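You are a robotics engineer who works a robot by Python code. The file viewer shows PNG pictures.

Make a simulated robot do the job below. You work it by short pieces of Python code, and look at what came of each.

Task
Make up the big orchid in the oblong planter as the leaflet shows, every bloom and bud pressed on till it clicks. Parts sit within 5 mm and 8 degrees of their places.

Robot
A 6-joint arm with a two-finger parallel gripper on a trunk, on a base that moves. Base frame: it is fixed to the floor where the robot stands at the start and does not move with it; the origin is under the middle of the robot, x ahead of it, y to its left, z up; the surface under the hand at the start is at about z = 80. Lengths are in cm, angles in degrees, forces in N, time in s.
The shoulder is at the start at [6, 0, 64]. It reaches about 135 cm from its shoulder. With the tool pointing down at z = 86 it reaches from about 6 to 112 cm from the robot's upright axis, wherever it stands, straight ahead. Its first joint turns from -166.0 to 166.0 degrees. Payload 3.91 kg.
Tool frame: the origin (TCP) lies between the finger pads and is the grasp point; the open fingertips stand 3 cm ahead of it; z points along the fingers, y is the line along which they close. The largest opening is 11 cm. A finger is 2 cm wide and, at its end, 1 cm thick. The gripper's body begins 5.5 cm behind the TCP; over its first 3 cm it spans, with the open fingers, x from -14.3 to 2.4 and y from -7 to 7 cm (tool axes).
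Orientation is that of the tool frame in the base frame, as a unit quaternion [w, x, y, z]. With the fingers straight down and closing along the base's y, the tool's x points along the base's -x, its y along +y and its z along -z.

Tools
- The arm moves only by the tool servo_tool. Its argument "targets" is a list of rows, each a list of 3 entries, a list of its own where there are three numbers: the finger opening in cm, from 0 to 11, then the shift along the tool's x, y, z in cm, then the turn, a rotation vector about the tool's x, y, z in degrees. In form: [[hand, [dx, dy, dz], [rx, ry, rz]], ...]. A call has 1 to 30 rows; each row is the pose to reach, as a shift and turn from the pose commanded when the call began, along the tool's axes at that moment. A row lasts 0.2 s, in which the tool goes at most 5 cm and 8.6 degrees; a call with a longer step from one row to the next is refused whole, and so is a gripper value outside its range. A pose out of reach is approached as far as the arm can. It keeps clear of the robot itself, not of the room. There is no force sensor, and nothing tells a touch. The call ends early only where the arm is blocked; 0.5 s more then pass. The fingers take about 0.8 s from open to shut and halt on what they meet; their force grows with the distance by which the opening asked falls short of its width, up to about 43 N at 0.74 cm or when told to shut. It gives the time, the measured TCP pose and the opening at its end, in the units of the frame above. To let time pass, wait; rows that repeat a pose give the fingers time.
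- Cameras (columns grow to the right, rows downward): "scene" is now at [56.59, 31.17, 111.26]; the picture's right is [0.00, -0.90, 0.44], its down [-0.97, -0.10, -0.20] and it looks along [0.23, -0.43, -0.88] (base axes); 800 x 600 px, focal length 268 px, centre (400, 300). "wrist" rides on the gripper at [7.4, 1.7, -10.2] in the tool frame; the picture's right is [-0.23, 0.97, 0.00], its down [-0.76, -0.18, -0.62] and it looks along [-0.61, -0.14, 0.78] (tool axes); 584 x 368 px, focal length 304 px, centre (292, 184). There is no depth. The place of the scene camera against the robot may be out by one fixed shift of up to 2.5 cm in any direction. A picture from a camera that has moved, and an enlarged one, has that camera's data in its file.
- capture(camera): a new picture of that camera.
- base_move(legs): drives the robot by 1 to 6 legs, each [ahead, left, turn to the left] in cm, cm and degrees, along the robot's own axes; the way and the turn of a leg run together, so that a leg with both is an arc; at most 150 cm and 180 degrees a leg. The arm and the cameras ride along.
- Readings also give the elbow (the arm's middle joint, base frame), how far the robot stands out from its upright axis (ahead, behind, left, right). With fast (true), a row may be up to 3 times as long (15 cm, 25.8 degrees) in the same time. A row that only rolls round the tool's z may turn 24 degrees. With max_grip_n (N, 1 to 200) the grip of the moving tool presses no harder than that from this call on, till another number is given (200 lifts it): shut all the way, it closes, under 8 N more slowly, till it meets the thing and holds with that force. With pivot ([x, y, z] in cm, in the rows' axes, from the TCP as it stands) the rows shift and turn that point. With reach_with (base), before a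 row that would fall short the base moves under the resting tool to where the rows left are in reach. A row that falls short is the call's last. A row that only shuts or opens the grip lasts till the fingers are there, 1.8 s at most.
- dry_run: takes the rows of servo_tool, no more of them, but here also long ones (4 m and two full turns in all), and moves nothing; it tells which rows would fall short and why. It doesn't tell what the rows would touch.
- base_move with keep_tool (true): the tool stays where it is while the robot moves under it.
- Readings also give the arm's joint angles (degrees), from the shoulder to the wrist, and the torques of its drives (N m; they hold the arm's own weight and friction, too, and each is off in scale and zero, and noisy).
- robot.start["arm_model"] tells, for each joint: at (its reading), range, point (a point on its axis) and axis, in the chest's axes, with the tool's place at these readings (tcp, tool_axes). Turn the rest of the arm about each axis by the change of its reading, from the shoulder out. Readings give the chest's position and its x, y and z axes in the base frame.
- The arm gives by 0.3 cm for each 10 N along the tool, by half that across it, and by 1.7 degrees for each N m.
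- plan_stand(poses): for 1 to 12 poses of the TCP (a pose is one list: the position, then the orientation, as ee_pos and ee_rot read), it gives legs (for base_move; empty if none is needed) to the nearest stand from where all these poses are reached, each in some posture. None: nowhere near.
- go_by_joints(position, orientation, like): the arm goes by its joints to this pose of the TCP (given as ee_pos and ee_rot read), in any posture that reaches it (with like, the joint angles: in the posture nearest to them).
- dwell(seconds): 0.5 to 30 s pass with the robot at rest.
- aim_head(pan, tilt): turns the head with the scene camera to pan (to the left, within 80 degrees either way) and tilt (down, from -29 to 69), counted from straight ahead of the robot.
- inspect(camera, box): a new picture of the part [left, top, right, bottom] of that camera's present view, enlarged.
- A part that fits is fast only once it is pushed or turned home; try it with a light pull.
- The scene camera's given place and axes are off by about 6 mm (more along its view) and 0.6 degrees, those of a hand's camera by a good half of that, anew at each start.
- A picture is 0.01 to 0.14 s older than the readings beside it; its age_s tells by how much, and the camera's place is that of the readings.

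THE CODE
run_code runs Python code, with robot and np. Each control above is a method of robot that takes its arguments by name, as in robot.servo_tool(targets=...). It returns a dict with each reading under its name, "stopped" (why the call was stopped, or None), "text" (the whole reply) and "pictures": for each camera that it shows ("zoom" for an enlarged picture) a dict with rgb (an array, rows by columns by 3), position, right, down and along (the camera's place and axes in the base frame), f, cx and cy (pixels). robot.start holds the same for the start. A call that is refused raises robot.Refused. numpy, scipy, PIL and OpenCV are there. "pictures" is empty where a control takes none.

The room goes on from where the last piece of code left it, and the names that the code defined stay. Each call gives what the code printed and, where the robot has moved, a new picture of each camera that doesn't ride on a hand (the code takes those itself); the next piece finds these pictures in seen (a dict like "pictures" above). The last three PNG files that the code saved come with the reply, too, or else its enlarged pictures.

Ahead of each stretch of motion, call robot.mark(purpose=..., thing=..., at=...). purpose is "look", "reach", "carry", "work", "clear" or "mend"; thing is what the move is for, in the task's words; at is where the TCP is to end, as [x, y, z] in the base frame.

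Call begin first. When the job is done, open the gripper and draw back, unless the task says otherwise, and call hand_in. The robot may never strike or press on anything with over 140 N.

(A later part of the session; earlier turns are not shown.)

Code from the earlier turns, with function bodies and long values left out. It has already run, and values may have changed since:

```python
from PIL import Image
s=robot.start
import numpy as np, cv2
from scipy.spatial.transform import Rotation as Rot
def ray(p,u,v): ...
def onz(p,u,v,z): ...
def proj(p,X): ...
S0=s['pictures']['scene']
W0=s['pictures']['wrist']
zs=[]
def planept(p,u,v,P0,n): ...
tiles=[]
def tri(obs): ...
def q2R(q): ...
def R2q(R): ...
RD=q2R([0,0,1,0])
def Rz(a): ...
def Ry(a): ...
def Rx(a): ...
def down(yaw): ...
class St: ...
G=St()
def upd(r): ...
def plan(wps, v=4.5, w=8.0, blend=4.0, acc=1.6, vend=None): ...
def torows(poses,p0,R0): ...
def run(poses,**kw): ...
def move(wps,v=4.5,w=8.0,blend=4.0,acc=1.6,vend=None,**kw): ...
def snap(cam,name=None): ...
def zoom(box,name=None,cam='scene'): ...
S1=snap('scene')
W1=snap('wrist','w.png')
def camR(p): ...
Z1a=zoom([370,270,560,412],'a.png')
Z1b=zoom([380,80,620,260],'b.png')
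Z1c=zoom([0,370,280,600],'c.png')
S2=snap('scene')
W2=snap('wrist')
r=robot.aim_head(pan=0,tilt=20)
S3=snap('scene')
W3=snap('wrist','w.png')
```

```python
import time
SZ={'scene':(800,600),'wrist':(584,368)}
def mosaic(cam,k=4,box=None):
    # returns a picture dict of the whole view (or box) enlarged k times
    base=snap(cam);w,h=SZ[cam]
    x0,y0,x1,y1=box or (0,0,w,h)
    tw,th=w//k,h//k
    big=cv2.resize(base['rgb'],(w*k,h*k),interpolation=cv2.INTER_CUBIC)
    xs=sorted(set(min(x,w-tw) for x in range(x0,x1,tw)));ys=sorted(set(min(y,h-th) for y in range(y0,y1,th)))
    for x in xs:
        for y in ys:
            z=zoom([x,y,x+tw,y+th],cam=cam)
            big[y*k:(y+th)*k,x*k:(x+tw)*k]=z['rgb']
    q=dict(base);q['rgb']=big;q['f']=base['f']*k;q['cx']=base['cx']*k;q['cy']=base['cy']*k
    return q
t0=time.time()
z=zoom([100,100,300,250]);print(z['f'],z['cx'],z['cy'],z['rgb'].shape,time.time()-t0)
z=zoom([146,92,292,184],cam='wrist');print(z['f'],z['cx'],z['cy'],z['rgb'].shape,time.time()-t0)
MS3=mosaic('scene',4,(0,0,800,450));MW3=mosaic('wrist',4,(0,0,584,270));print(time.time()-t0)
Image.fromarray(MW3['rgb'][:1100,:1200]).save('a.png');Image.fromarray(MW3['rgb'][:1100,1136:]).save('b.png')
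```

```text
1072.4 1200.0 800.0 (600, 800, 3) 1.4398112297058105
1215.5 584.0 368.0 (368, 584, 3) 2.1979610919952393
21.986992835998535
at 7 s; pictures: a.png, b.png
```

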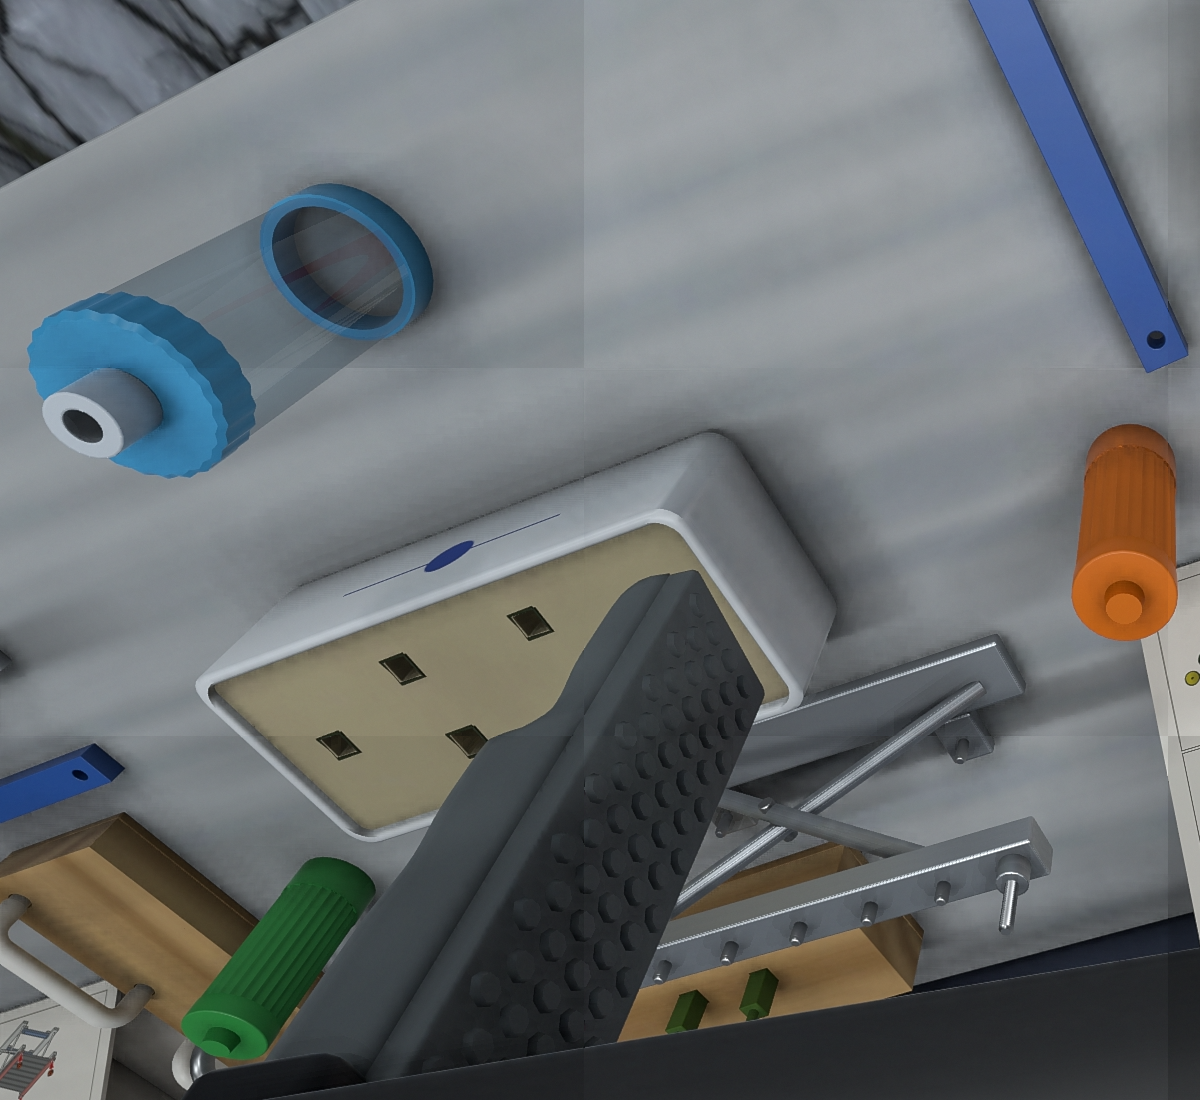

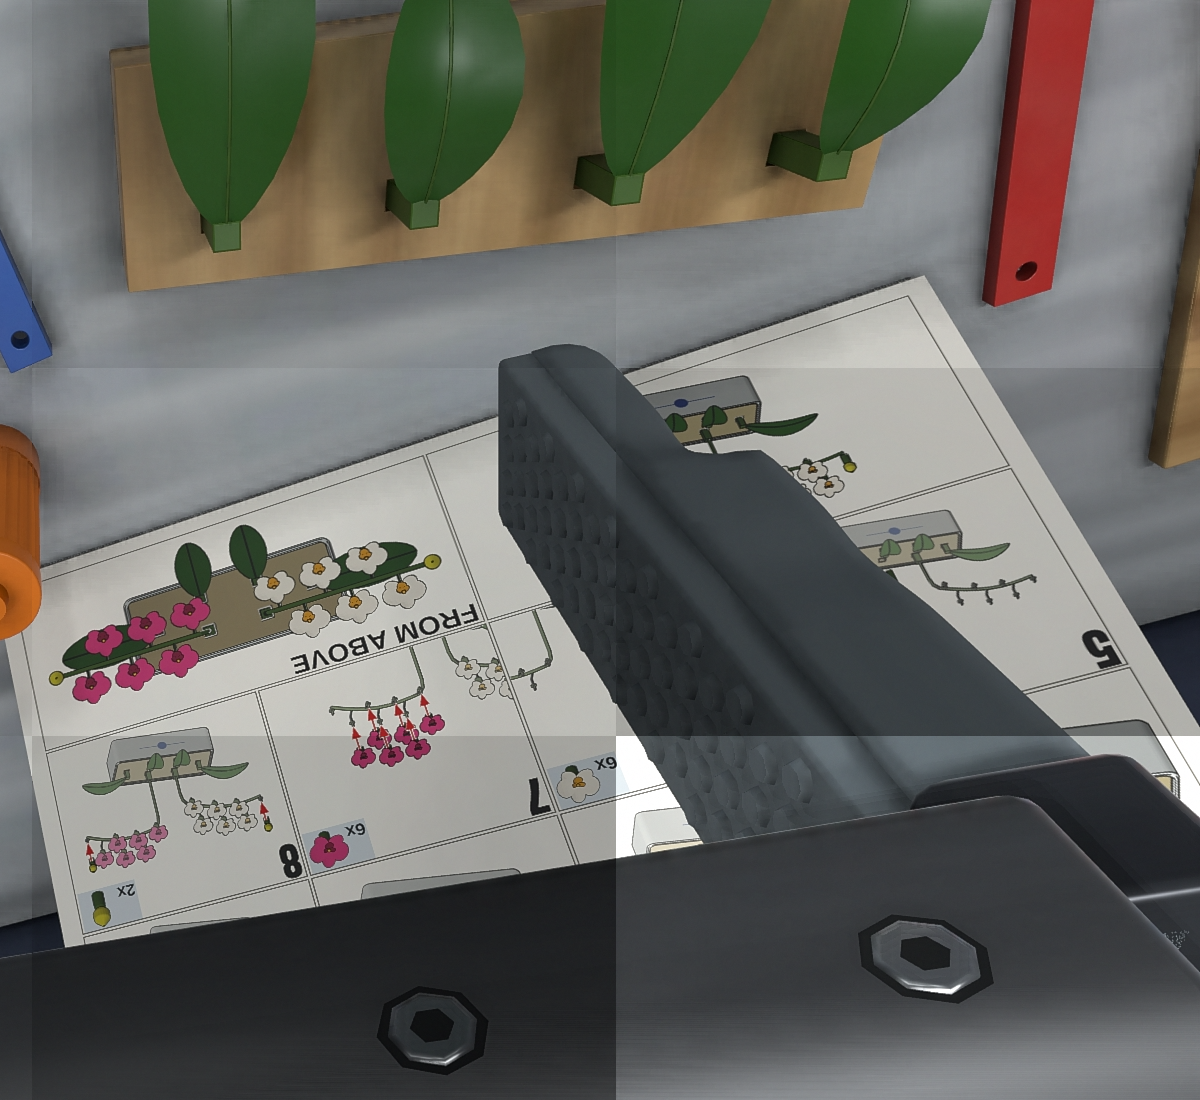

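```python
Image.fromarray(MS3['rgb'][200:1300,300:1500]).save('a.png');Image.fromarray(MS3['rgb'][0:1250,1000:2200]).save('b.png');Image.fromarray(MS3['rgb'][0:1200,2000:3200]).save('c.png')
```

```text
at 7 s; pictures: a.png, b.png, c.png
```

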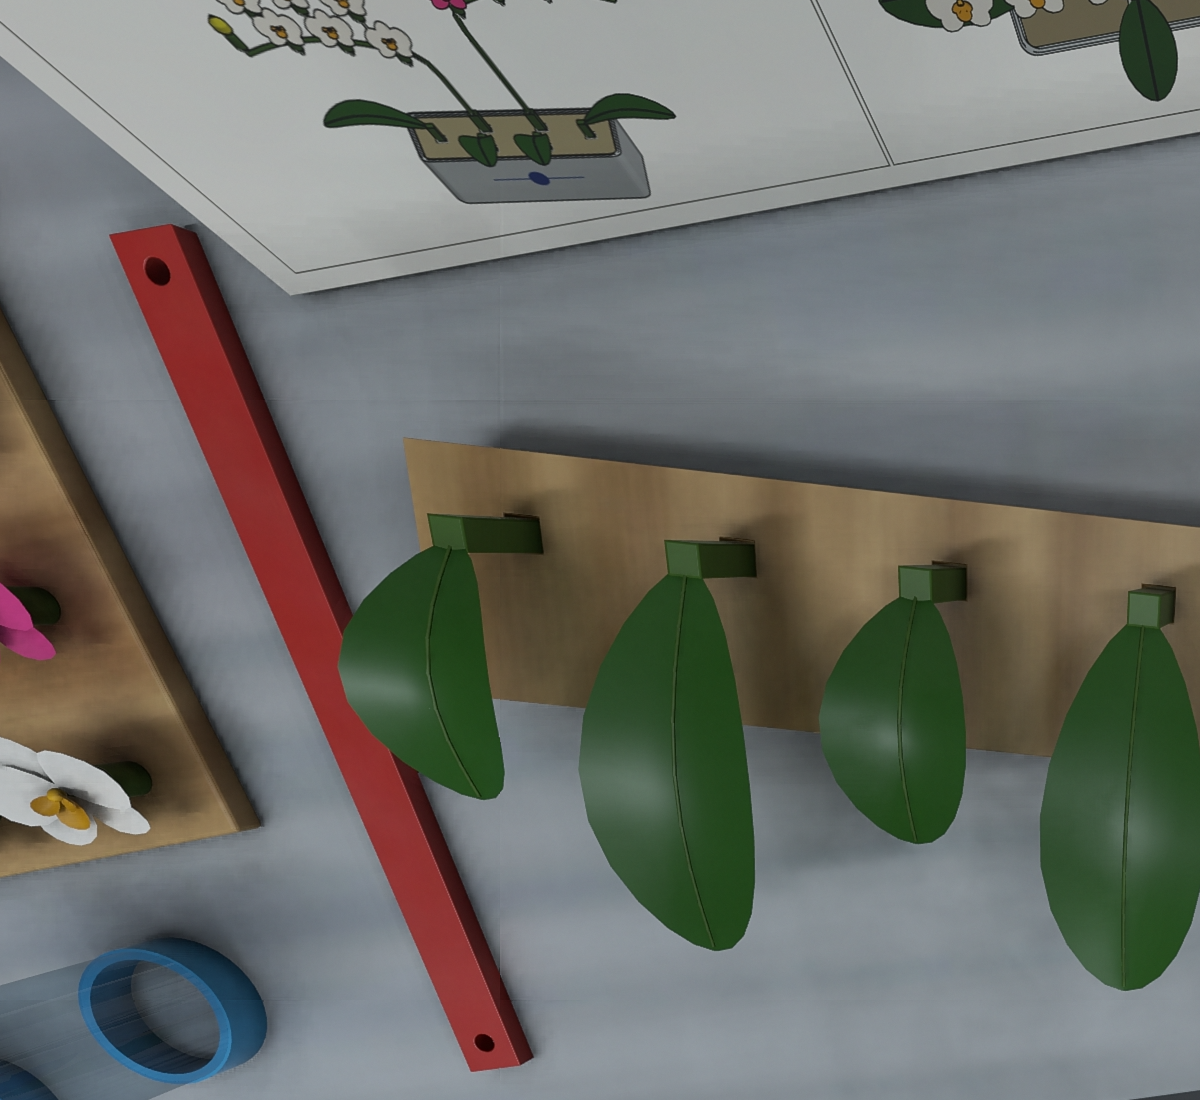

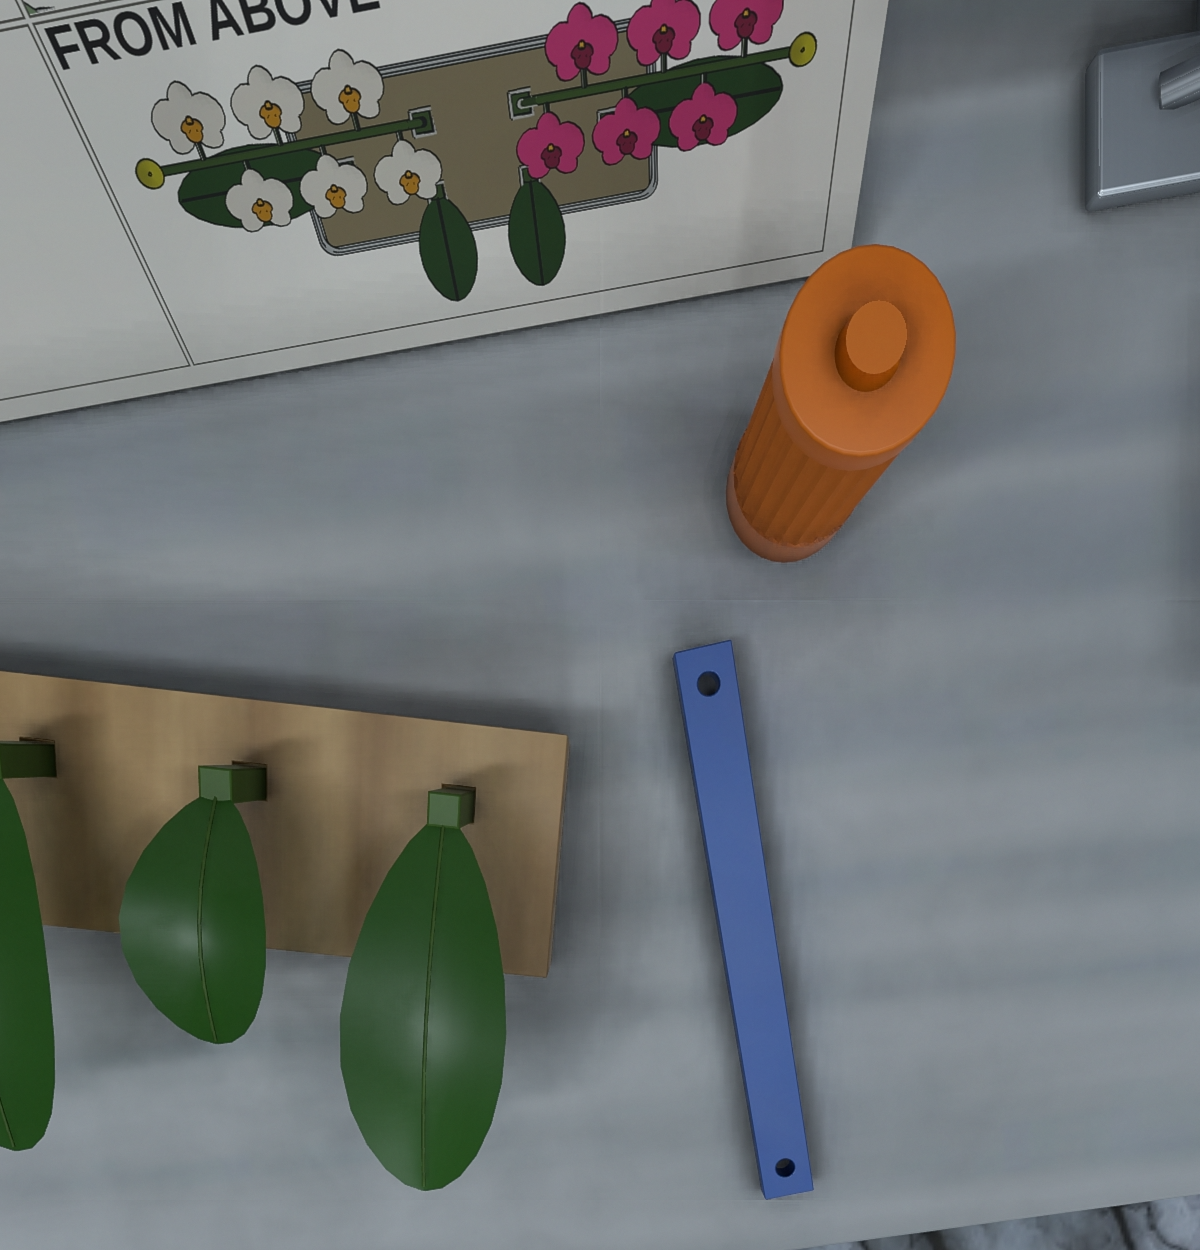

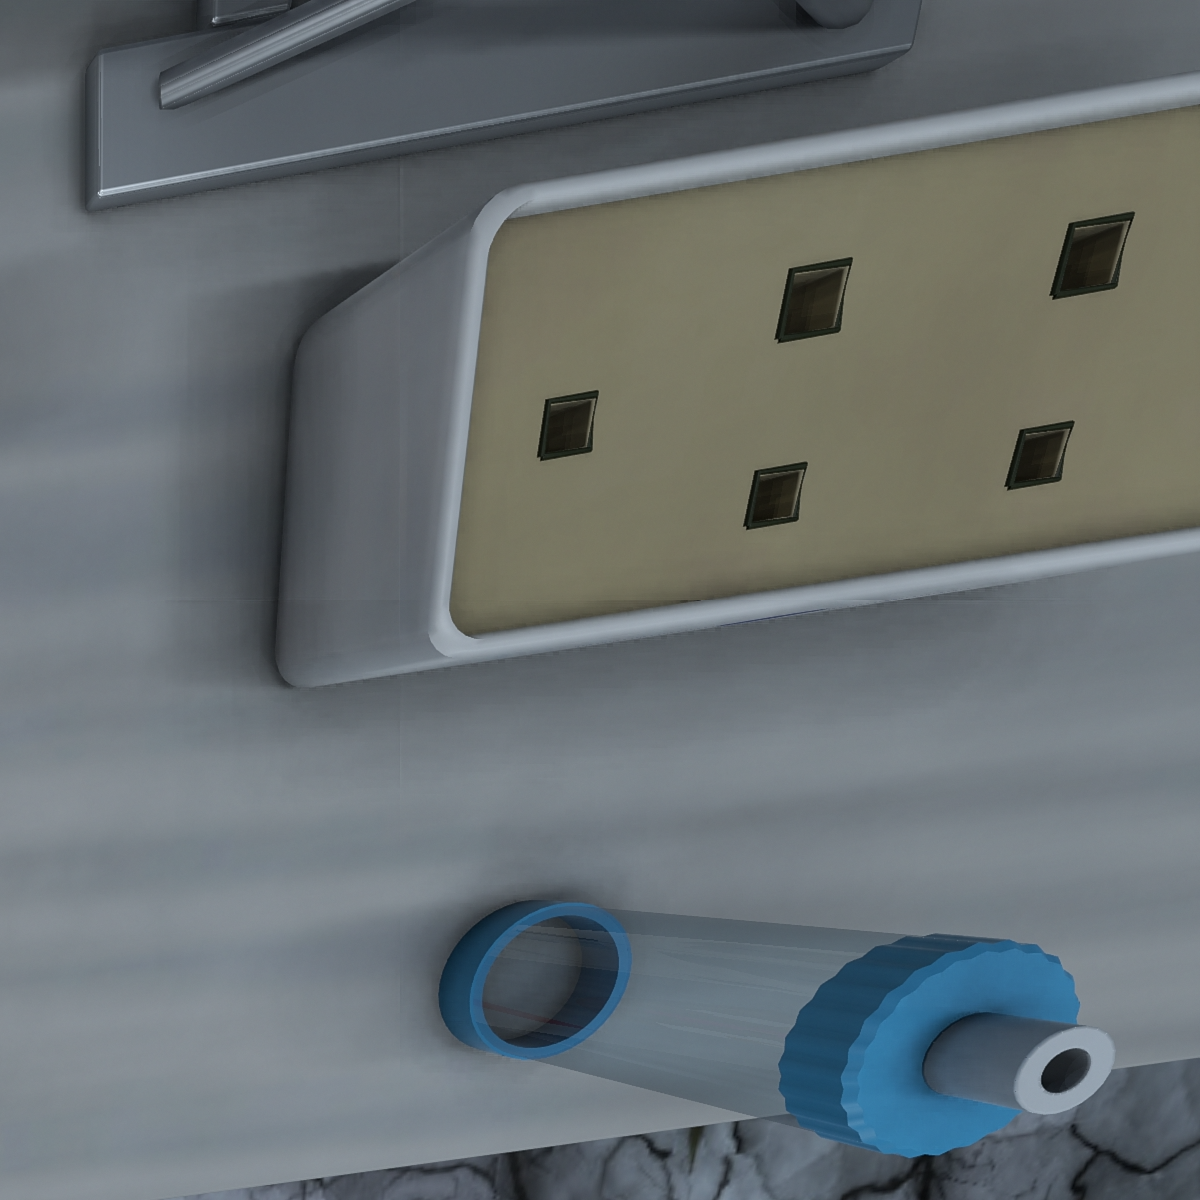

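```python
from scipy.optimize import least_squares
OBS=[]  # (name, pic, u, v, sigma_px, station)
def ob(pic,st,d,sig=1.5,off=(0,0)):
    for n,(u,v) in d.items(): OBS.append((n,pic,u+off[0],v+off[1],sig,st))
ob(MS3,1,dict(redfar=(457.5,470.5),rednear=(784.5,1242.5),lfBL=(595,473),lfBLo=(590,495),lfdiv=(1191,364.5),lbFL=(703,637),leaf0=(748.3,731.5),leaf1=(983,758.8),leaf2=(1215.3,783.8),leaf3=(1444,808.8),
 budL=(1150,174),budR=(1803,49),lfBR=(1823,251),lbFR=(1568,736),lbNR=(1548,976),bluefar=(1708.5,683.5),bluenear=(1785,1167.5),orange=(1876,336.5),
 sL=(2569,425),sFL=(2776.5,495),sFR=(3040.5,455),sBL=(2815,300),sBR=(3093,255),spout=(3066,1070.5)))
ob(MW3,1,dict(spout=(83,426),bluefar=(1156.5,340),orange=(1124,607),sFL=(530,623),sFR=(402,668.5),sR=(338.5,745),redfar=(2162,271),lfBL=(2045,296),lfBLo=(2060,276),lfdiv=(1561,455),budL=(1568.5,562),budR=(1192,678.5),
 lbFL=(1999,207),lbFR=(1265,291),lbNR=(1250,68),leaf3=(1362.5,236.5),leaf2=(1560.5,214.5),leaf1=(1763.5,189.5),leaf0=(1969.5,166)))
ob(Z1a,1,dict(sL=(227.5,321.5),sBL=(349.5,255),sBR=(481,243),sFL=(367.5,369.5),sFR=(500,349),sR=(590,277)))
ob(Z1c,1,dict(bluefar=(673,41),bluenear=(710.5,419),lbFR=(551,88),lbNR=(494,286),leaf3=(404.5,169.5),leaf2=(152,167)))
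ob(S1,1,dict(orange=(288.5,335.5),spout=(526,470)),1.0)
ob(S0,0,dict(redfar=(335.5,263),rednear=(358.5,533)),0.8)
ob(W0,0,dict(redfar=(269.5,206.5),rednear=(171.5,38.5)),0.8)
for t in tiles+zs: t['cam']='scene';t['ee']=S0['ee']
Image.fromarray(zs[2]['rgb']).save('a.png')
print([ (i,proj(t,onz(S0,376,268,80))) for i,t in enumerate(tiles[:4])])
Image.fromarray(tiles[3]['rgb']).save('a.png');Image.fromarray(zs[4]['rgb']).save('b.png');Image.fromarray(tiles[11]['rgb']).save('c.png')
```

```text
[(0, array([ 127.028, 1608.065])), (1, array([ 127.028, 1098.065])), (2, array([127.028, 588.065])), (3, array([127.028,  78.065]))]
at 7 s; pictures: a.png, b.png, c.png
```

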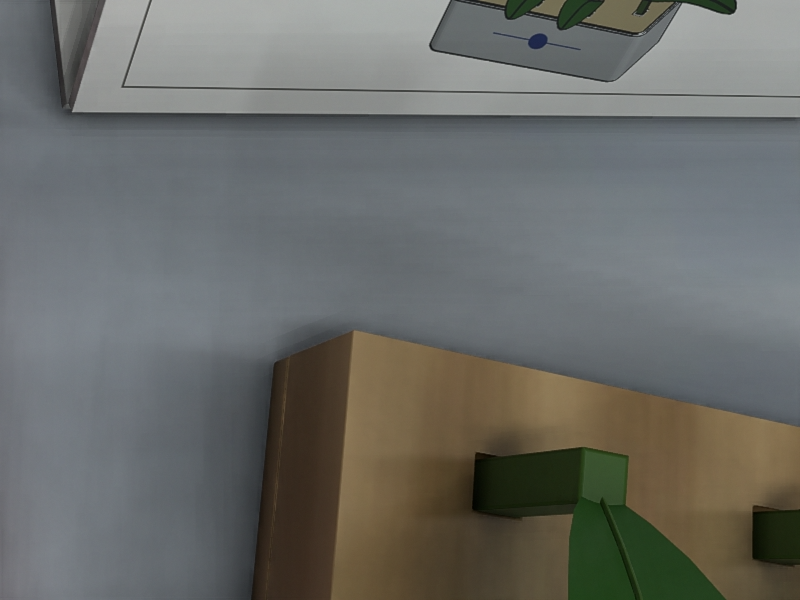

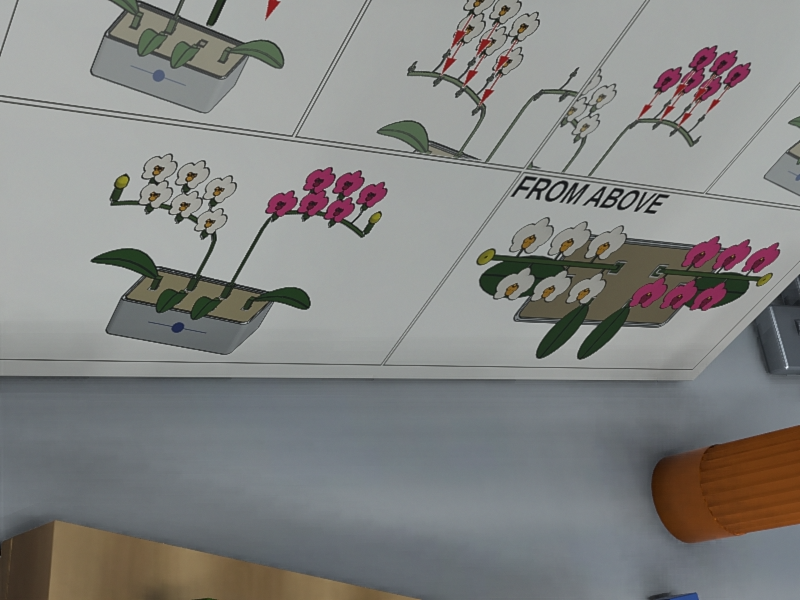

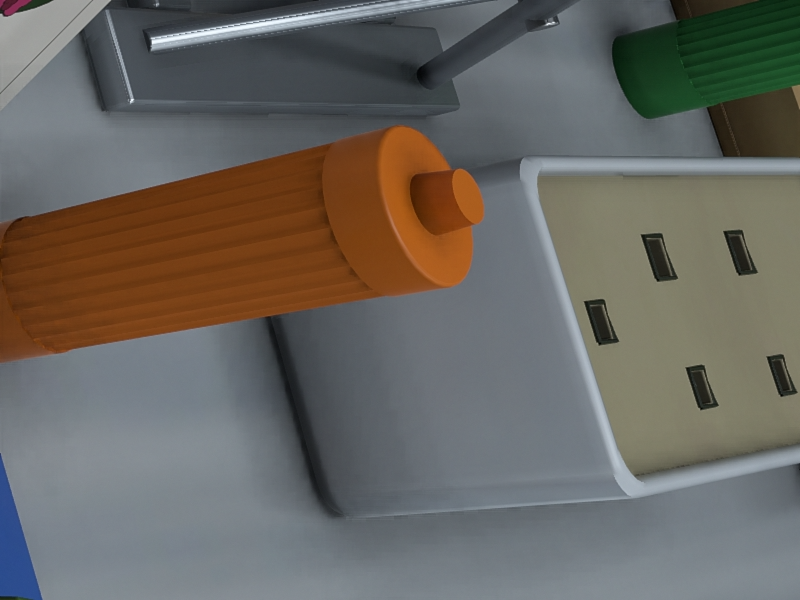

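```python
ob(tiles[3],0,dict(lfBL=(122.5,87),lfBLo=(72,112),lbFL=(354,331),leaf0=(603.5,476.5)))
ob(zs[4],0,dict(lfdiv=(384,364.5),budL=(486.5,256.5),budR=(764.5,280.5),lbFL=(55,520)))
ob(tiles[11],0,dict(orange=(468,197.5),sL=(601.5,322),sBL=(659.5,257),sBR=(741,252),sFL=(702,387),sFR=(781.5,375)))
ob(tiles[15],0,dict(sR=(270.5,300.5),sL=(50.5,322)))
CAL=dict(st=np.zeros(3),sr=np.zeros(3),sw=np.zeros(3),stl=np.zeros(3),wt=np.zeros(3),wr=np.zeros(3),fs=np.zeros(1),fw=np.zeros(1))
PRI=dict(st=0.6,sr=0.6,sw=1.2,stl=1.2,wt=0.35,wr=0.35,fs=0.003,fw=0.003)
STN={}
def fix(p,C=None,dst=None):
    C=C or CAL
    R=camR(p);c=p['position'].copy()
    if p['cam']=='scene':
        c=c+R@C['st']+C['sw']+p['ee'][1]@C['stl'];R=R@Rot.from_rotvec(np.radians(C['sr'])).as_matrix();f=p['f']*(1+C['fs'][0])
    else:
        c=c+R@C['wt'];R=R@Rot.from_rotvec(np.radians(C['wr'])).as_matrix();f=p['f']*(1+C['fw'][0])
    if dst is not None:
        D=Rot.from_rotvec(np.radians(dst[3:])).as_matrix();e=p['ee'][0]
        c=e+D@(c-e)+dst[:3];R=D@R
    q=dict(p);q.update(position=c,right=R[:,0],down=R[:,1],along=R[:,2],f=f);return q
PT={}
EXTRA=[]
def solve(sp=0.05,sa=0.06,verbose=True):
    names=sorted(n for n in set(o[0] for o in OBS) if sum(o[0]==n for o in OBS)>1)
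    obs=[o for o in OBS if o[0] in names]
    sts=sorted(set(o[5] for o in obs));keys=list(CAL)
    X0=[PT[n] if n in PT else tri([(fix(o[1]),o[2],o[3]) for o in obs if o[0]==n])[0] for n in names]
    x0=np.r_[np.concatenate([CAL[k] for k in keys]),np.concatenate([STN.get(k,np.zeros(6)) for k in sts]),np.ravel(X0)]
    groups={}
    for i,o in enumerate(obs): groups.setdefault(id(o[1]),[]).append(i)
    idx={n:i for i,n in enumerate(names)}
    def unpack(x):
        C={};j=0
        for k in keys: C[k]=x[j:j+len(CAL[k])];j+=len(CAL[k])
        D={k:x[j+6*i:j+6*i+6] for i,k in enumerate(sts)};j+=6*len(sts)
        return C,D,x[j:].reshape(-1,3)
    def res(x):
        C,D,X=unpack(x);r=np.zeros((len(obs),2))
        for g in groups.values():
            o=obs[g[0]];q=fix(o[1],C,D[o[5]])
            r[g]=(proj(q,X[[idx[obs[i][0]] for i in g]])-np.array([obs[i][2:4] for i in g]))/np.array([obs[i][4] for i in g])[:,None]
        ex=[np.ravel(f(C,D,lambda n:X[idx[n]])) for f in EXTRA]
        return np.concatenate([r.ravel()]+[C[k]/PRI[k] for k in keys]+[np.r_[d[:3]/sp,d[3:]/sa] for d in D.values()]+ex)
    sol=least_squares(res,x0,loss='soft_l1',f_scale=2.0,x_scale='jac')
    C,D,X=unpack(sol.x)
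    cov=np.linalg.pinv(sol.jac.T@sol.jac);Cs,_,Xs=unpack(np.sqrt(np.diag(cov)))
    for k in keys: CAL[k]=C[k].copy()
    STN.update({k:v.copy() for k,v in D.items()})
    for n in names: PT[n]=X[idx[n]].copy()
    r=res(sol.x)[:2*len(obs)].reshape(-1,2)
    print('rms',np.sqrt((r**2).mean()),'bad',[(o[0],o[5],o[1]['cam'],np.round(e,1)) for o,e in zip(obs,r) if np.abs(e).max()>2.2])
    if verbose:
        for k in keys: print(k,CAL[k],'+-',Cs[k])
        for k in sts: print('st',k,D[k])
    return {n:Xs[idx[n]] for n in names}
sd=solve()
for n in PT: print(n,PT[n],sd[n])
```

```text
rms 0.31281062836274864 bad []
st [-0.071 -0.022 -0.078] +- [0.443 0.361 0.086]
sr [ 0.519 -0.349  1.001] +- [0.151 0.113 0.035]
sw [-0.067  0.331 -0.348] +- [0.885 0.904 0.884]
stl [0.045 0.331 0.386] +- [0.885 0.904 0.884]
wt [-0.026  0.028 -0.019] +- [0.344 0.343 0.343]
wr [-0.032 -0.158  0.468] +- [0.213 0.1   0.093]
fs [-0.001] +- [0.002]
fw [-0.] +- [0.003]
st 0 [ 0.003  0.    -0.001  0.012  0.004  0.006]
st 1 [-0.003 -0.     0.001 -0.011 -0.002 -0.003]
bluefar [ 60.935 -15.297  81.367] [0.399 0.369 0.455]
bluenear [ 43.228 -18.635  81.392] [0.439 0.376 0.607]
budL [73.199  0.389 85.898] [0.393 0.366 0.386]
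budR [ 75.482 -17.134  85.834] [0.398 0.368 0.402]
lbFL [62.609 17.343 83.849] [0.389 0.364 0.376]
lbFR [ 59.216 -10.443  83.546] [0.395 0.366 0.433]
lbNR [51.31  -9.474 83.711] [0.394 0.365 0.417]
leaf0 [59.543 14.205 87.215] [0.386 0.364 0.373]
leaf1 [58.638  7.269 87.245] [0.392 0.372 0.434]
leaf2 [57.807  0.305 87.265] [0.389 0.363 0.41 ]
leaf3 [56.937 -6.63  87.186] [0.39  0.363 0.411]
lfBL [67.831 21.223 81.448] [0.394 0.365 0.381]
lfBLo [67.385 22.079 80.823] [0.394 0.365 0.381]
lfdiv [70.412  1.294 81.442] [0.397 0.367 0.388]
orange [ 66.916 -18.024  92.433] [0.389 0.365 0.391]
redfar [68.09 26.01 81.09] [0.395 0.369 0.389]
rednear [40.701 22.626 81.206] [0.385 0.366 0.383]
sBL [ 68.954 -43.962  87.593] [0.401 0.4   0.428]
sBR [ 69.782 -50.903  87.6  ] [0.405 0.423 0.44 ]
sFL [ 64.48  -44.498  87.595] [0.4   0.399 0.425]
sFR [ 65.314 -51.486  87.567] [0.403 0.422 0.436]
sL [ 66.246 -38.197  87.622] [0.398 0.385 0.416]
sR [ 68.51  -57.149  87.574] [0.41  0.451 0.448]
spout [ 50.136 -47.053  96.77 ] [0.391 0.421 0.416]
at 7 s; pictures: none, as the robot has not moved
```

```python
print(W3['position']-W0['position'],G.p-np.array(s['ee_pos']))
WM=np.array([7.4,1.74,-10.24]); WR=(S1['ee'][1].T@camR(W1))
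WR=Rot.from_matrix(np.stack([W0['ee'][1].T@camR(W0),W1['ee'][1].T@camR(W1)])).mean().as_matrix()
def toolpose(wp):
    R=Rot.from_matrix(camR(wp)).as_matrix()@WR.T
    return wp['position']-R@WM,R
tp,tR=toolpose(W3);print(tp,Rot.from_matrix(tR@RD.T).as_rotvec(degrees=True))
def intool(p,u,v,axis,val,tp,tR):
    q=fix(p);d=tR.T@ray(q,u,v);c=tR.T@(q['position']-tp)
    return c+d*(val-c[axis])/d[axis]
for uv,y in [((697,570),-5.5),((763,695),-5.5),((1635,362),5.5),((1635,517),5.5)]: print(intool(MW3,*uv,1,y,tp,tR))
for uv,y in [((623,445),-5.5),((662,383),-5.5),((100,497),5.5),((37,440),5.5)]: print(intool(S2,*uv,1,y,tp,tR))
Image.fromarray(tiles[12]['rgb']).save('a.png');Image.fromarray(tiles[13]['rgb']).save('b.png');Image.fromarray(tiles[10]['rgb']).save('c.png')
```

```text
[  6.95 -48.26  14.01] [  7.22 -48.05  13.78]
[ 49.86  -12.18  122.276] [ 0.     0.11  -0.004]
[ 1.392 -5.5    2.366]
[-0.466 -5.5    2.286]
[1.27  5.5   2.586]
[-0.675  5.5    2.594]
[ 1.153 -5.5    2.516]
[-0.759 -5.5    2.522]
[1.238 5.5   2.621]
[-0.606  5.5    2.617]
at 7 s; pictures: a.png, b.png, c.png
```

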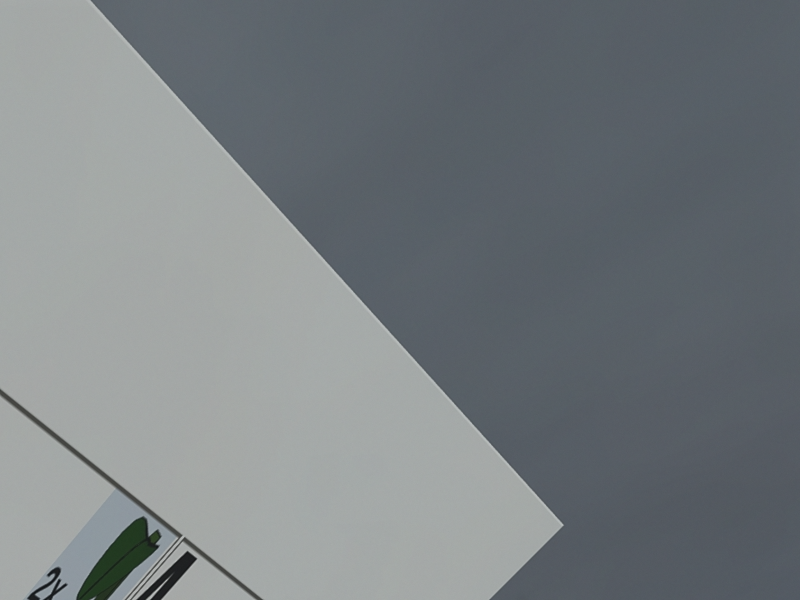

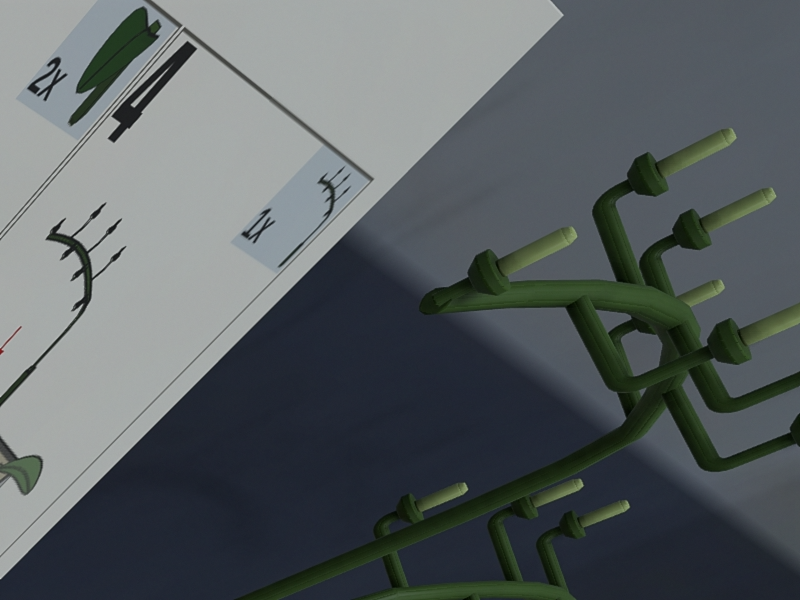

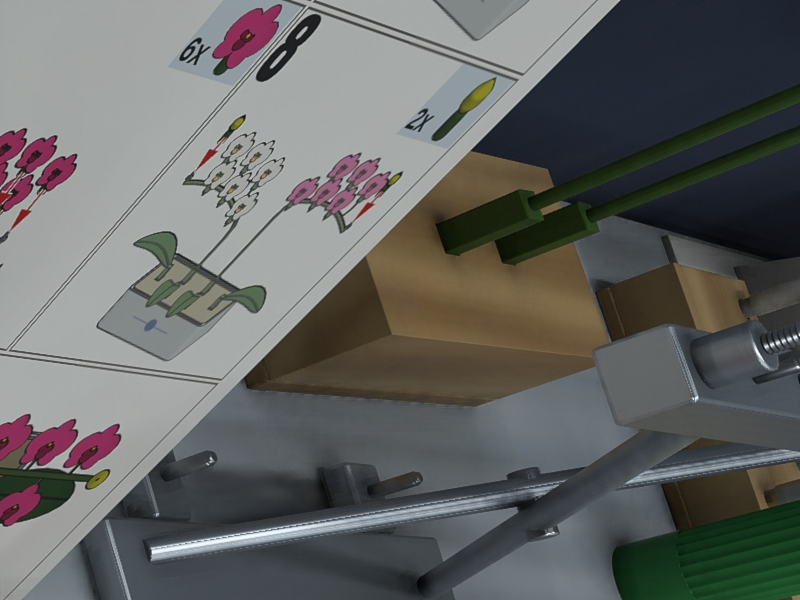

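```python
TOOLOBS=[]  # (pic,(tp,tR),u,v,X_tool,sigma)
for uv,X in [((697,570),(.95,-5.5,3)),((763,695),(-.95,-5.5,3)),((1635,362),(.95,5.5,3)),((1635,517),(-.95,5.5,3))]: TOOLOBS.append((MW3,(tp,tR),*uv,np.array(X),4.))
tp2,tR2=toolpose(W2)
for uv,X in [((623,445),(.95,-5.5,3)),((662,383),(-.95,-5.5,3)),((100,497),(.95,5.5,3)),((37,440),(-.95,5.5,3))]: TOOLOBS.append((S2,(tp2,tR2),*uv,np.array(X),4.))
def toolres(C,D,P): return np.array([(proj(fix(p,C),t[0]+t[1]@X)-[u,v])/sg for p,t,u,v,X,sg in TOOLOBS])
EXTRA[:]=[toolres]
ob(tiles[13],0,dict(Tbud=(571,236),Tf3=(729,135),Tf2=(769,195),Tf1=(717,287),Sf1=(462,488),Sf2=(578,484),Sf3=(625,505),lfTR=(563,14),Ttip=(432,302)),2.5)
ob(Z1b,1,dict(Tbud=(91,116),Tf3=(287,45),Tf2=(404,92),Tf1=(474,160),Tn3=(257,170),Tn2=(406,190),Tn1=(497,241),Sf1=(493,301),Sf2=(589,297),Sf3=(654,311),Sn1=(587,387),Sn2=(670,389),Sn3=(715,406),Sbud=(700,390),Tfoot=(257,450),Sfoot=(325,456),Ttip=(68,171),sbNL=(141,537),sbNR=(396,545),rackR=(543,582)),2.)
ob(tiles[14],0,dict(Sn1=(627,105),Sbud=(711,109),Sn3=(713,138),rackL=(365,297),rackR=(668,383),green=(488,492)),2.5)
ob(tiles[10],0,dict(Tfoot=(531,203),Sfoot=(588,216),sbNL=(392,334)),2.5)
ob(MW3,1,dict(rackL=(1004,928),green=(219,1042)),2.5)
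ob(S1,1,dict(rackL=(371,244),green=(569,271),lfTR=(316,59)),1.)
sd=solve();print(toolres(CAL,None,None).T)
for n in PT: print(n,PT[n],sd[n])
```

```text
rms 0.3486884478272647 bad []
st [ 0.098  0.15  -0.095] +- [0.338 0.276 0.084]
sr [ 0.598 -0.271  0.997] +- [0.137 0.09  0.034]
sw [ 0.136  0.461 -0.601] +- [0.861 0.887 0.896]
stl [-0.17   0.461  0.675] +- [0.862 0.887 0.896]
wt [ 0.109 -0.037  0.639] +- [0.036 0.05  0.075]
wr [-0.064 -0.142  0.386] +- [0.167 0.073 0.068]
fs [-0.001] +- [0.002]
fw [-0.002] +- [0.002]
st 0 [ 0.005 -0.006  0.005 -0.009  0.003  0.004]
st 1 [-0.005  0.006 -0.005  0.005 -0.002  0.001]
[[ 0.272  0.84  -0.331 -0.326  0.088 -0.082  0.454 -0.11 ]
 [ 0.163 -0.394  0.314 -0.13  -0.146  0.268  0.683  0.027]]
bluefar [ 61.245 -15.229  81.001] [0.122 0.094 0.266]
bluenear [ 43.567 -18.577  80.965] [0.216 0.116 0.489]
budL [73.48   0.445 85.497] [0.109 0.08  0.127]
budR [ 75.754 -17.044  85.486] [0.121 0.093 0.148]
lbFL [62.902 17.383 83.388] [0.096 0.073 0.113]
lbFR [ 59.526 -10.387  83.164] [0.112 0.085 0.234]
lbNR [51.641 -9.429 83.325] [0.107 0.082 0.199]
leaf0 [59.835 14.244 86.754] [0.089 0.072 0.104]
leaf1 [58.931  7.288 86.845] [0.105 0.116 0.231]
leaf2 [58.112  0.34  86.842] [0.098 0.083 0.187]
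leaf3 [57.247 -6.584 86.789] [0.1   0.078 0.189]
lfBL [68.124 21.267 80.99 ] [0.108 0.074 0.126]
lfBLo [67.679 22.123 80.364] [0.108 0.075 0.128]
lfdiv [70.703  1.345 81.039] [0.116 0.083 0.133]
orange [ 67.195 -17.93   92.071] [0.098 0.083 0.123]
redfar [68.381 26.058 80.621] [0.115 0.095 0.15 ]
rednear [41.02  22.655 80.733] [0.1   0.086 0.144]
sBL [ 69.233 -43.763  87.314] [0.128 0.149 0.165]
sBR [ 70.056 -50.66   87.344] [0.136 0.178 0.176]
sFL [ 64.775 -44.291  87.316] [0.125 0.146 0.16 ]
sFR [ 65.606 -51.233  87.311] [0.132 0.173 0.171]
sL [ 66.534 -38.033  87.321] [0.121 0.127 0.15 ]
sR [ 68.786 -56.846  87.34 ] [0.146 0.204 0.183]
spout [ 50.493 -46.786  96.473] [0.105 0.182 0.165]
Sbud [ 92.762 -65.975 100.574] [0.224 0.378 0.22 ]
Sf1 [ 95.658 -53.247  98.309] [0.208 0.284 0.212]
Sf2 [ 96.571 -58.719  99.862] [0.222 0.324 0.218]
Sf3 [ 97.471 -64.196 100.001] [0.239 0.37  0.227]
Sfoot [ 92.566 -51.669  87.172] [0.215 0.292 0.231]
Sn1 [ 90.627 -56.963 100.011] [0.194 0.301 0.205]
Sn3 [ 92.429 -67.888 100.212] [0.225 0.395 0.222]
Tbud [ 88.449 -26.788 104.583] [0.13  0.127 0.16 ]
Tf1 [ 94.17  -44.032 104.796] [0.176 0.213 0.189]
Tf2 [ 93.258 -38.534 106.352] [0.161 0.18  0.179]
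Tf3 [ 92.404 -33.12  106.485] [0.148 0.153 0.172]
Tfoot [ 91.714 -46.515  87.198] [0.203 0.258 0.222]
Ttip [ 88.577 -27.029 102.461] [0.133 0.131 0.162]
green [ 82.095 -70.837  92.117] [0.208 0.369 0.224]
lfTR [ 87.99  -17.561 106.286] [0.123 0.119 0.149]
rackL [ 76.073 -24.9    99.382] [0.115 0.122 0.142]
rackR [ 79.611 -52.233  99.406] [0.152 0.253 0.182]
sbNL [ 86.122 -40.105  84.537] [0.18  0.221 0.21 ]
at 7 s; pictures: none, as the robot has not moved
```

```python
def unit(v): v=np.asarray(v,float);return v/np.linalg.norm(v)
def hd(a): return np.array([np.cos(np.radians(a)),np.sin(np.radians(a)),0.])
UP=np.array([0,0,1.])
G.st=1
def here(new=True):
    # true tool pose from the hand camera's pose reading
    w=snap('wrist');G.tp,G.tR=toolpose(w)
    if new: G.st+=1
    G.e=G.tp-G.p
    print('station',G.st,'tool',G.tp,'off cmd',G.e,'ee-tool',G.tR.T@(G.mp-G.tp),'rot',Rot.from_matrix(G.tR@G.R.T).as_rotvec(degrees=True))
    return w
def zat(X,cam,k=4,name=None,base=None):
    b=base or snap(cam);w,h=SZ[cam];u,v=proj(fix(b),X)
    tw,th=w/k,h/k
    x0=np.clip(u-tw/2,0,w-tw);y0=np.clip(v-th/2,0,h-th)
    return zoom([x0,y0,x0+tw,y0+th],name,cam)
def draw(p,pts,name,col=(255,0,0),lines=(),scale=1):
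    im=p['rgb'].copy()
    if scale!=1: im=cv2.resize(im,None,fx=scale,fy=scale,interpolation=cv2.INTER_CUBIC)
    q=fix(p)
    for X in pts:
        u,v=(proj(q,X)*scale-.5)*16;cv2.circle(im,(int(u),int(v)),40,col,1,cv2.LINE_AA,4)
    for a,b in lines:
        A_,B_=(proj(q,a)*scale-.5)*16,(proj(q,b)*scale-.5)*16;cv2.line(im,tuple(int(x) for x in A_),tuple(int(x) for x in B_),col,1,cv2.LINE_AA,4)
    if name: Image.fromarray(im).save(name)
    return im
LY=-7.08
tgt=PT['leaf3']+0.55*hd(LY)+UP*6.2
robot.mark(purpose='reach',thing='long leaf',at=list(PT['leaf3']+0.55*hd(LY)+UP*1.15))
move([(tgt+UP*8,down(LY),4.0),(tgt,None,3.0)])
w=here()
A2=zat(PT['leaf3'],'scene',3,'a.png');B2=zat(PT['leaf3'],'wrist',4,'b.png');S4=snap('scene');W4=w;Image.fromarray(w['rgb']).save('c.png')
print(proj(fix(A2),PT['leaf3']),proj(fix(B2),PT['leaf3']))
```

```text
t 9.8 pos [57.68 -6.65 93.21] err [-0.113  0.002  0.221] rot err [-0.222  0.129 -0.259] gap 3.0
station 2 tool [57.747 -6.694 93.287] off cmd [-0.046 -0.043  0.298] ee-tool [0.072 0.036 0.077] rot [-0.255  0.118 -0.243]
[400.313 299.517] [292.584 182.056]
at 10 s; pictures: scene, a.png, b.png, c.png
```

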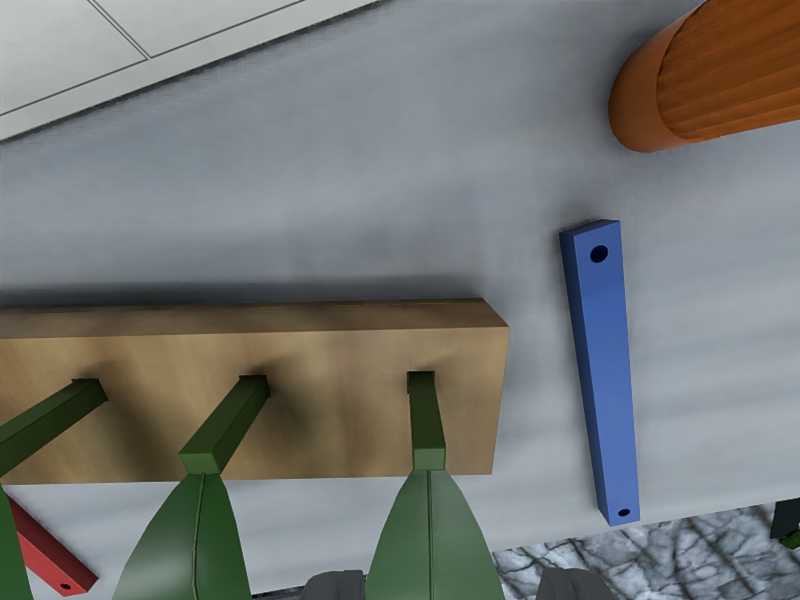

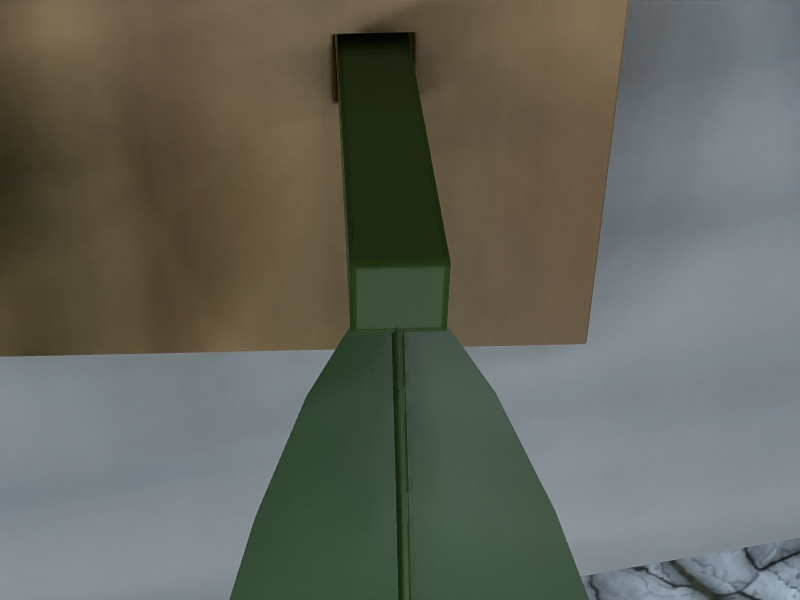

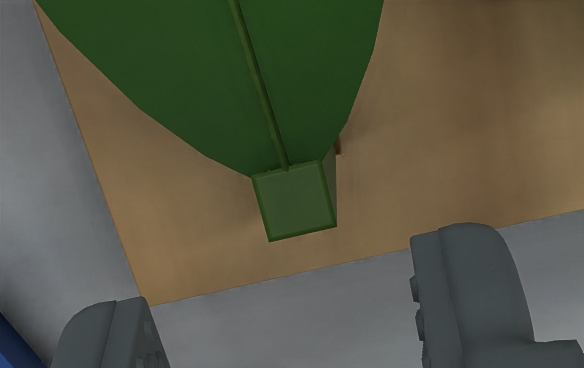

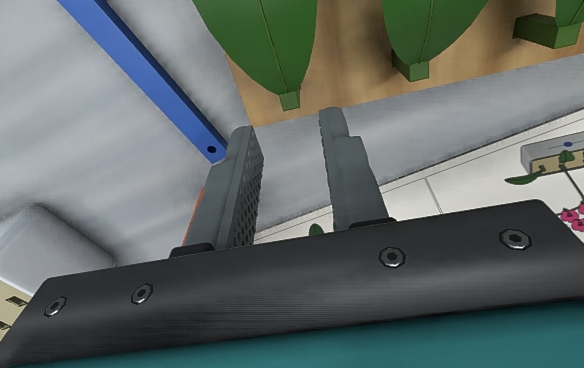

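```python
ob(A2,2,dict(leaf3=(399.7,296.5),lbNR=(587,343.5)))
ob(B2,2,dict(leaf3=(294.5,201),lbFR=(149,305)))
ob(S4,2,dict(bluefar=(599,254),bluenear=(624,512.5),lbFR=(509.5,327),leaf2=(201,463.5),lfdiv=(148,58.5),rednear=(66,586.5)),0.7)
ob(W4,2,dict(bluefar=(212,149.5),leaf2=(419,71),leaf1=(567,34.5)),0.7)
sd=solve();print(toolres(CAL,None,None).T)
for n in ['leaf3','leaf2','leaf1','leaf0','lbFR','sL','sR']: print(n,PT[n],sd[n])
print([intool(B2,143,296,2,3,G.tp,G.tR),intool(B2,411,237,2,3,G.tp,G.tR),intool(S4,362,571,2,3,G.tp,G.tR),intool(S4,543,569,2,3,G.tp,G.tR)])
zt=PT['leaf3'][2]
print([onz(fix(A2),u,v,zt) for u,v in[(349,262),(451,262),(448,332),(351,332)]])
print(G.tR.T@(PT['leaf3']-G.tp))
```

```text
rms 0.3933755650205836 bad [('lbFR', 1, 'scene', array([-2.2,  0.3]))]
st [-0.286 -0.184 -0.128] +- [0.276 0.225 0.075]
sr [ 0.722 -0.218  0.989] +- [0.11  0.076 0.034]
sw [-0.128 -0.779 -0.489] +- [0.291 0.405 0.882]
stl [-0.167  1.327  0.597] +- [0.338 0.552 0.883]
wt [ 0.101 -0.109  0.612] +- [0.034 0.04  0.067]
wr [-0.333 -0.113  0.36 ] +- [0.117 0.064 0.061]
fs [-0.] +- [0.002]
fw [-0.002] +- [0.002]
st 0 [ 0.024 -0.002 -0.012  0.007 -0.004  0.015]
st 1 [ 0.028 -0.002 -0.002 -0.014 -0.029  0.022]
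st 2 [-0.058  0.004  0.015  0.017  0.008 -0.016]
[[ 0.519  1.068 -0.427 -0.504 -0.308 -0.641  0.576  0.211]
 [ 0.242 -0.465  0.751  0.134  0.112  0.614  0.961  0.362]]
leaf3 [57.428 -6.632 86.865] [0.062 0.048 0.08 ]
leaf2 [58.275  0.313 86.848] [0.063 0.05  0.082]
leaf1 [59.101  7.33  86.754] [0.074 0.086 0.141]
leaf0 [59.984 14.213 86.813] [0.062 0.056 0.082]
lbFR [ 59.71  -10.397  83.436] [0.069 0.055 0.094]
sL [ 66.741 -38.084  87.439] [0.085 0.097 0.115]
sR [ 69.025 -56.934  87.465] [0.108 0.168 0.143]
[array([ 0.988, -1.579,  3.   ]), array([0.986, 1.581, 3.   ]), array([-1.421,  1.544,  3.   ]), array([-1.42 , -1.398,  3.   ])]
[array([58.041, -6.185, 86.865]), array([57.888, -7.188, 86.865]), array([56.943, -7.074, 86.865]), array([57.095, -6.082, 86.865])]
[0.314 0.051 6.422]
at 10 s; pictures: none, as the robot has not moved
```

```python
def grip(g,**kw): return run([(G.p.copy(),G.R.copy(),g)],**kw)
d=PT['leaf3']+0.55*hd(LY)+UP*1.15-G.tp
move([(G.p+d*[1,1,0.4],None,2.4),(G.p+d,None,2.0)],v=2.5,blend=1)
grip(0)
w=here();Image.fromarray(w['rgb']).save('a.png')
robot.mark(purpose='carry',thing='long leaf',at=[66.7,-38.1,91])
move([(G.p+UP*6.5,None,None)],v=2.5)
w=here()
A3=zat(G.tp+G.tR@[.55,0,5.5],'scene',3,'b.png');S5=snap('scene');B3=zat(G.tp+G.tR@[.55,0,4],'wrist',3,'c.png')
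```

```text
t 11.5 pos [58.04 -6.88 87.98] err [ 0.02  -0.223  0.262] rot err [-0.229  0.014 -0.259] gap 1.99
t 12.1 pos [58.04 -6.89 87.98] err [ 0.02  -0.233  0.262] rot err [-0.222  0.129 -0.259] gap 0.9
station 3 tool [58.074 -6.887 87.904] off cmd [ 0.054 -0.23   0.186] ee-tool [ 0.034 -0.007 -0.076] rot [-0.16   0.111 -0.32 ]
t 13.4 pos [58.11 -6.69 94.51] err [ 0.09  -0.033  0.292] rot err [-0.222  0.129 -0.259] gap 0.89
station 4 tool [58.042 -6.57  94.5  ] off cmd [0.022 0.087 0.282] ee-tool [-0.083 -0.111 -0.01 ] rot [-0.204  0.079 -0.277]
at 13 s; pictures: scene, a.png, b.png, c.png
```

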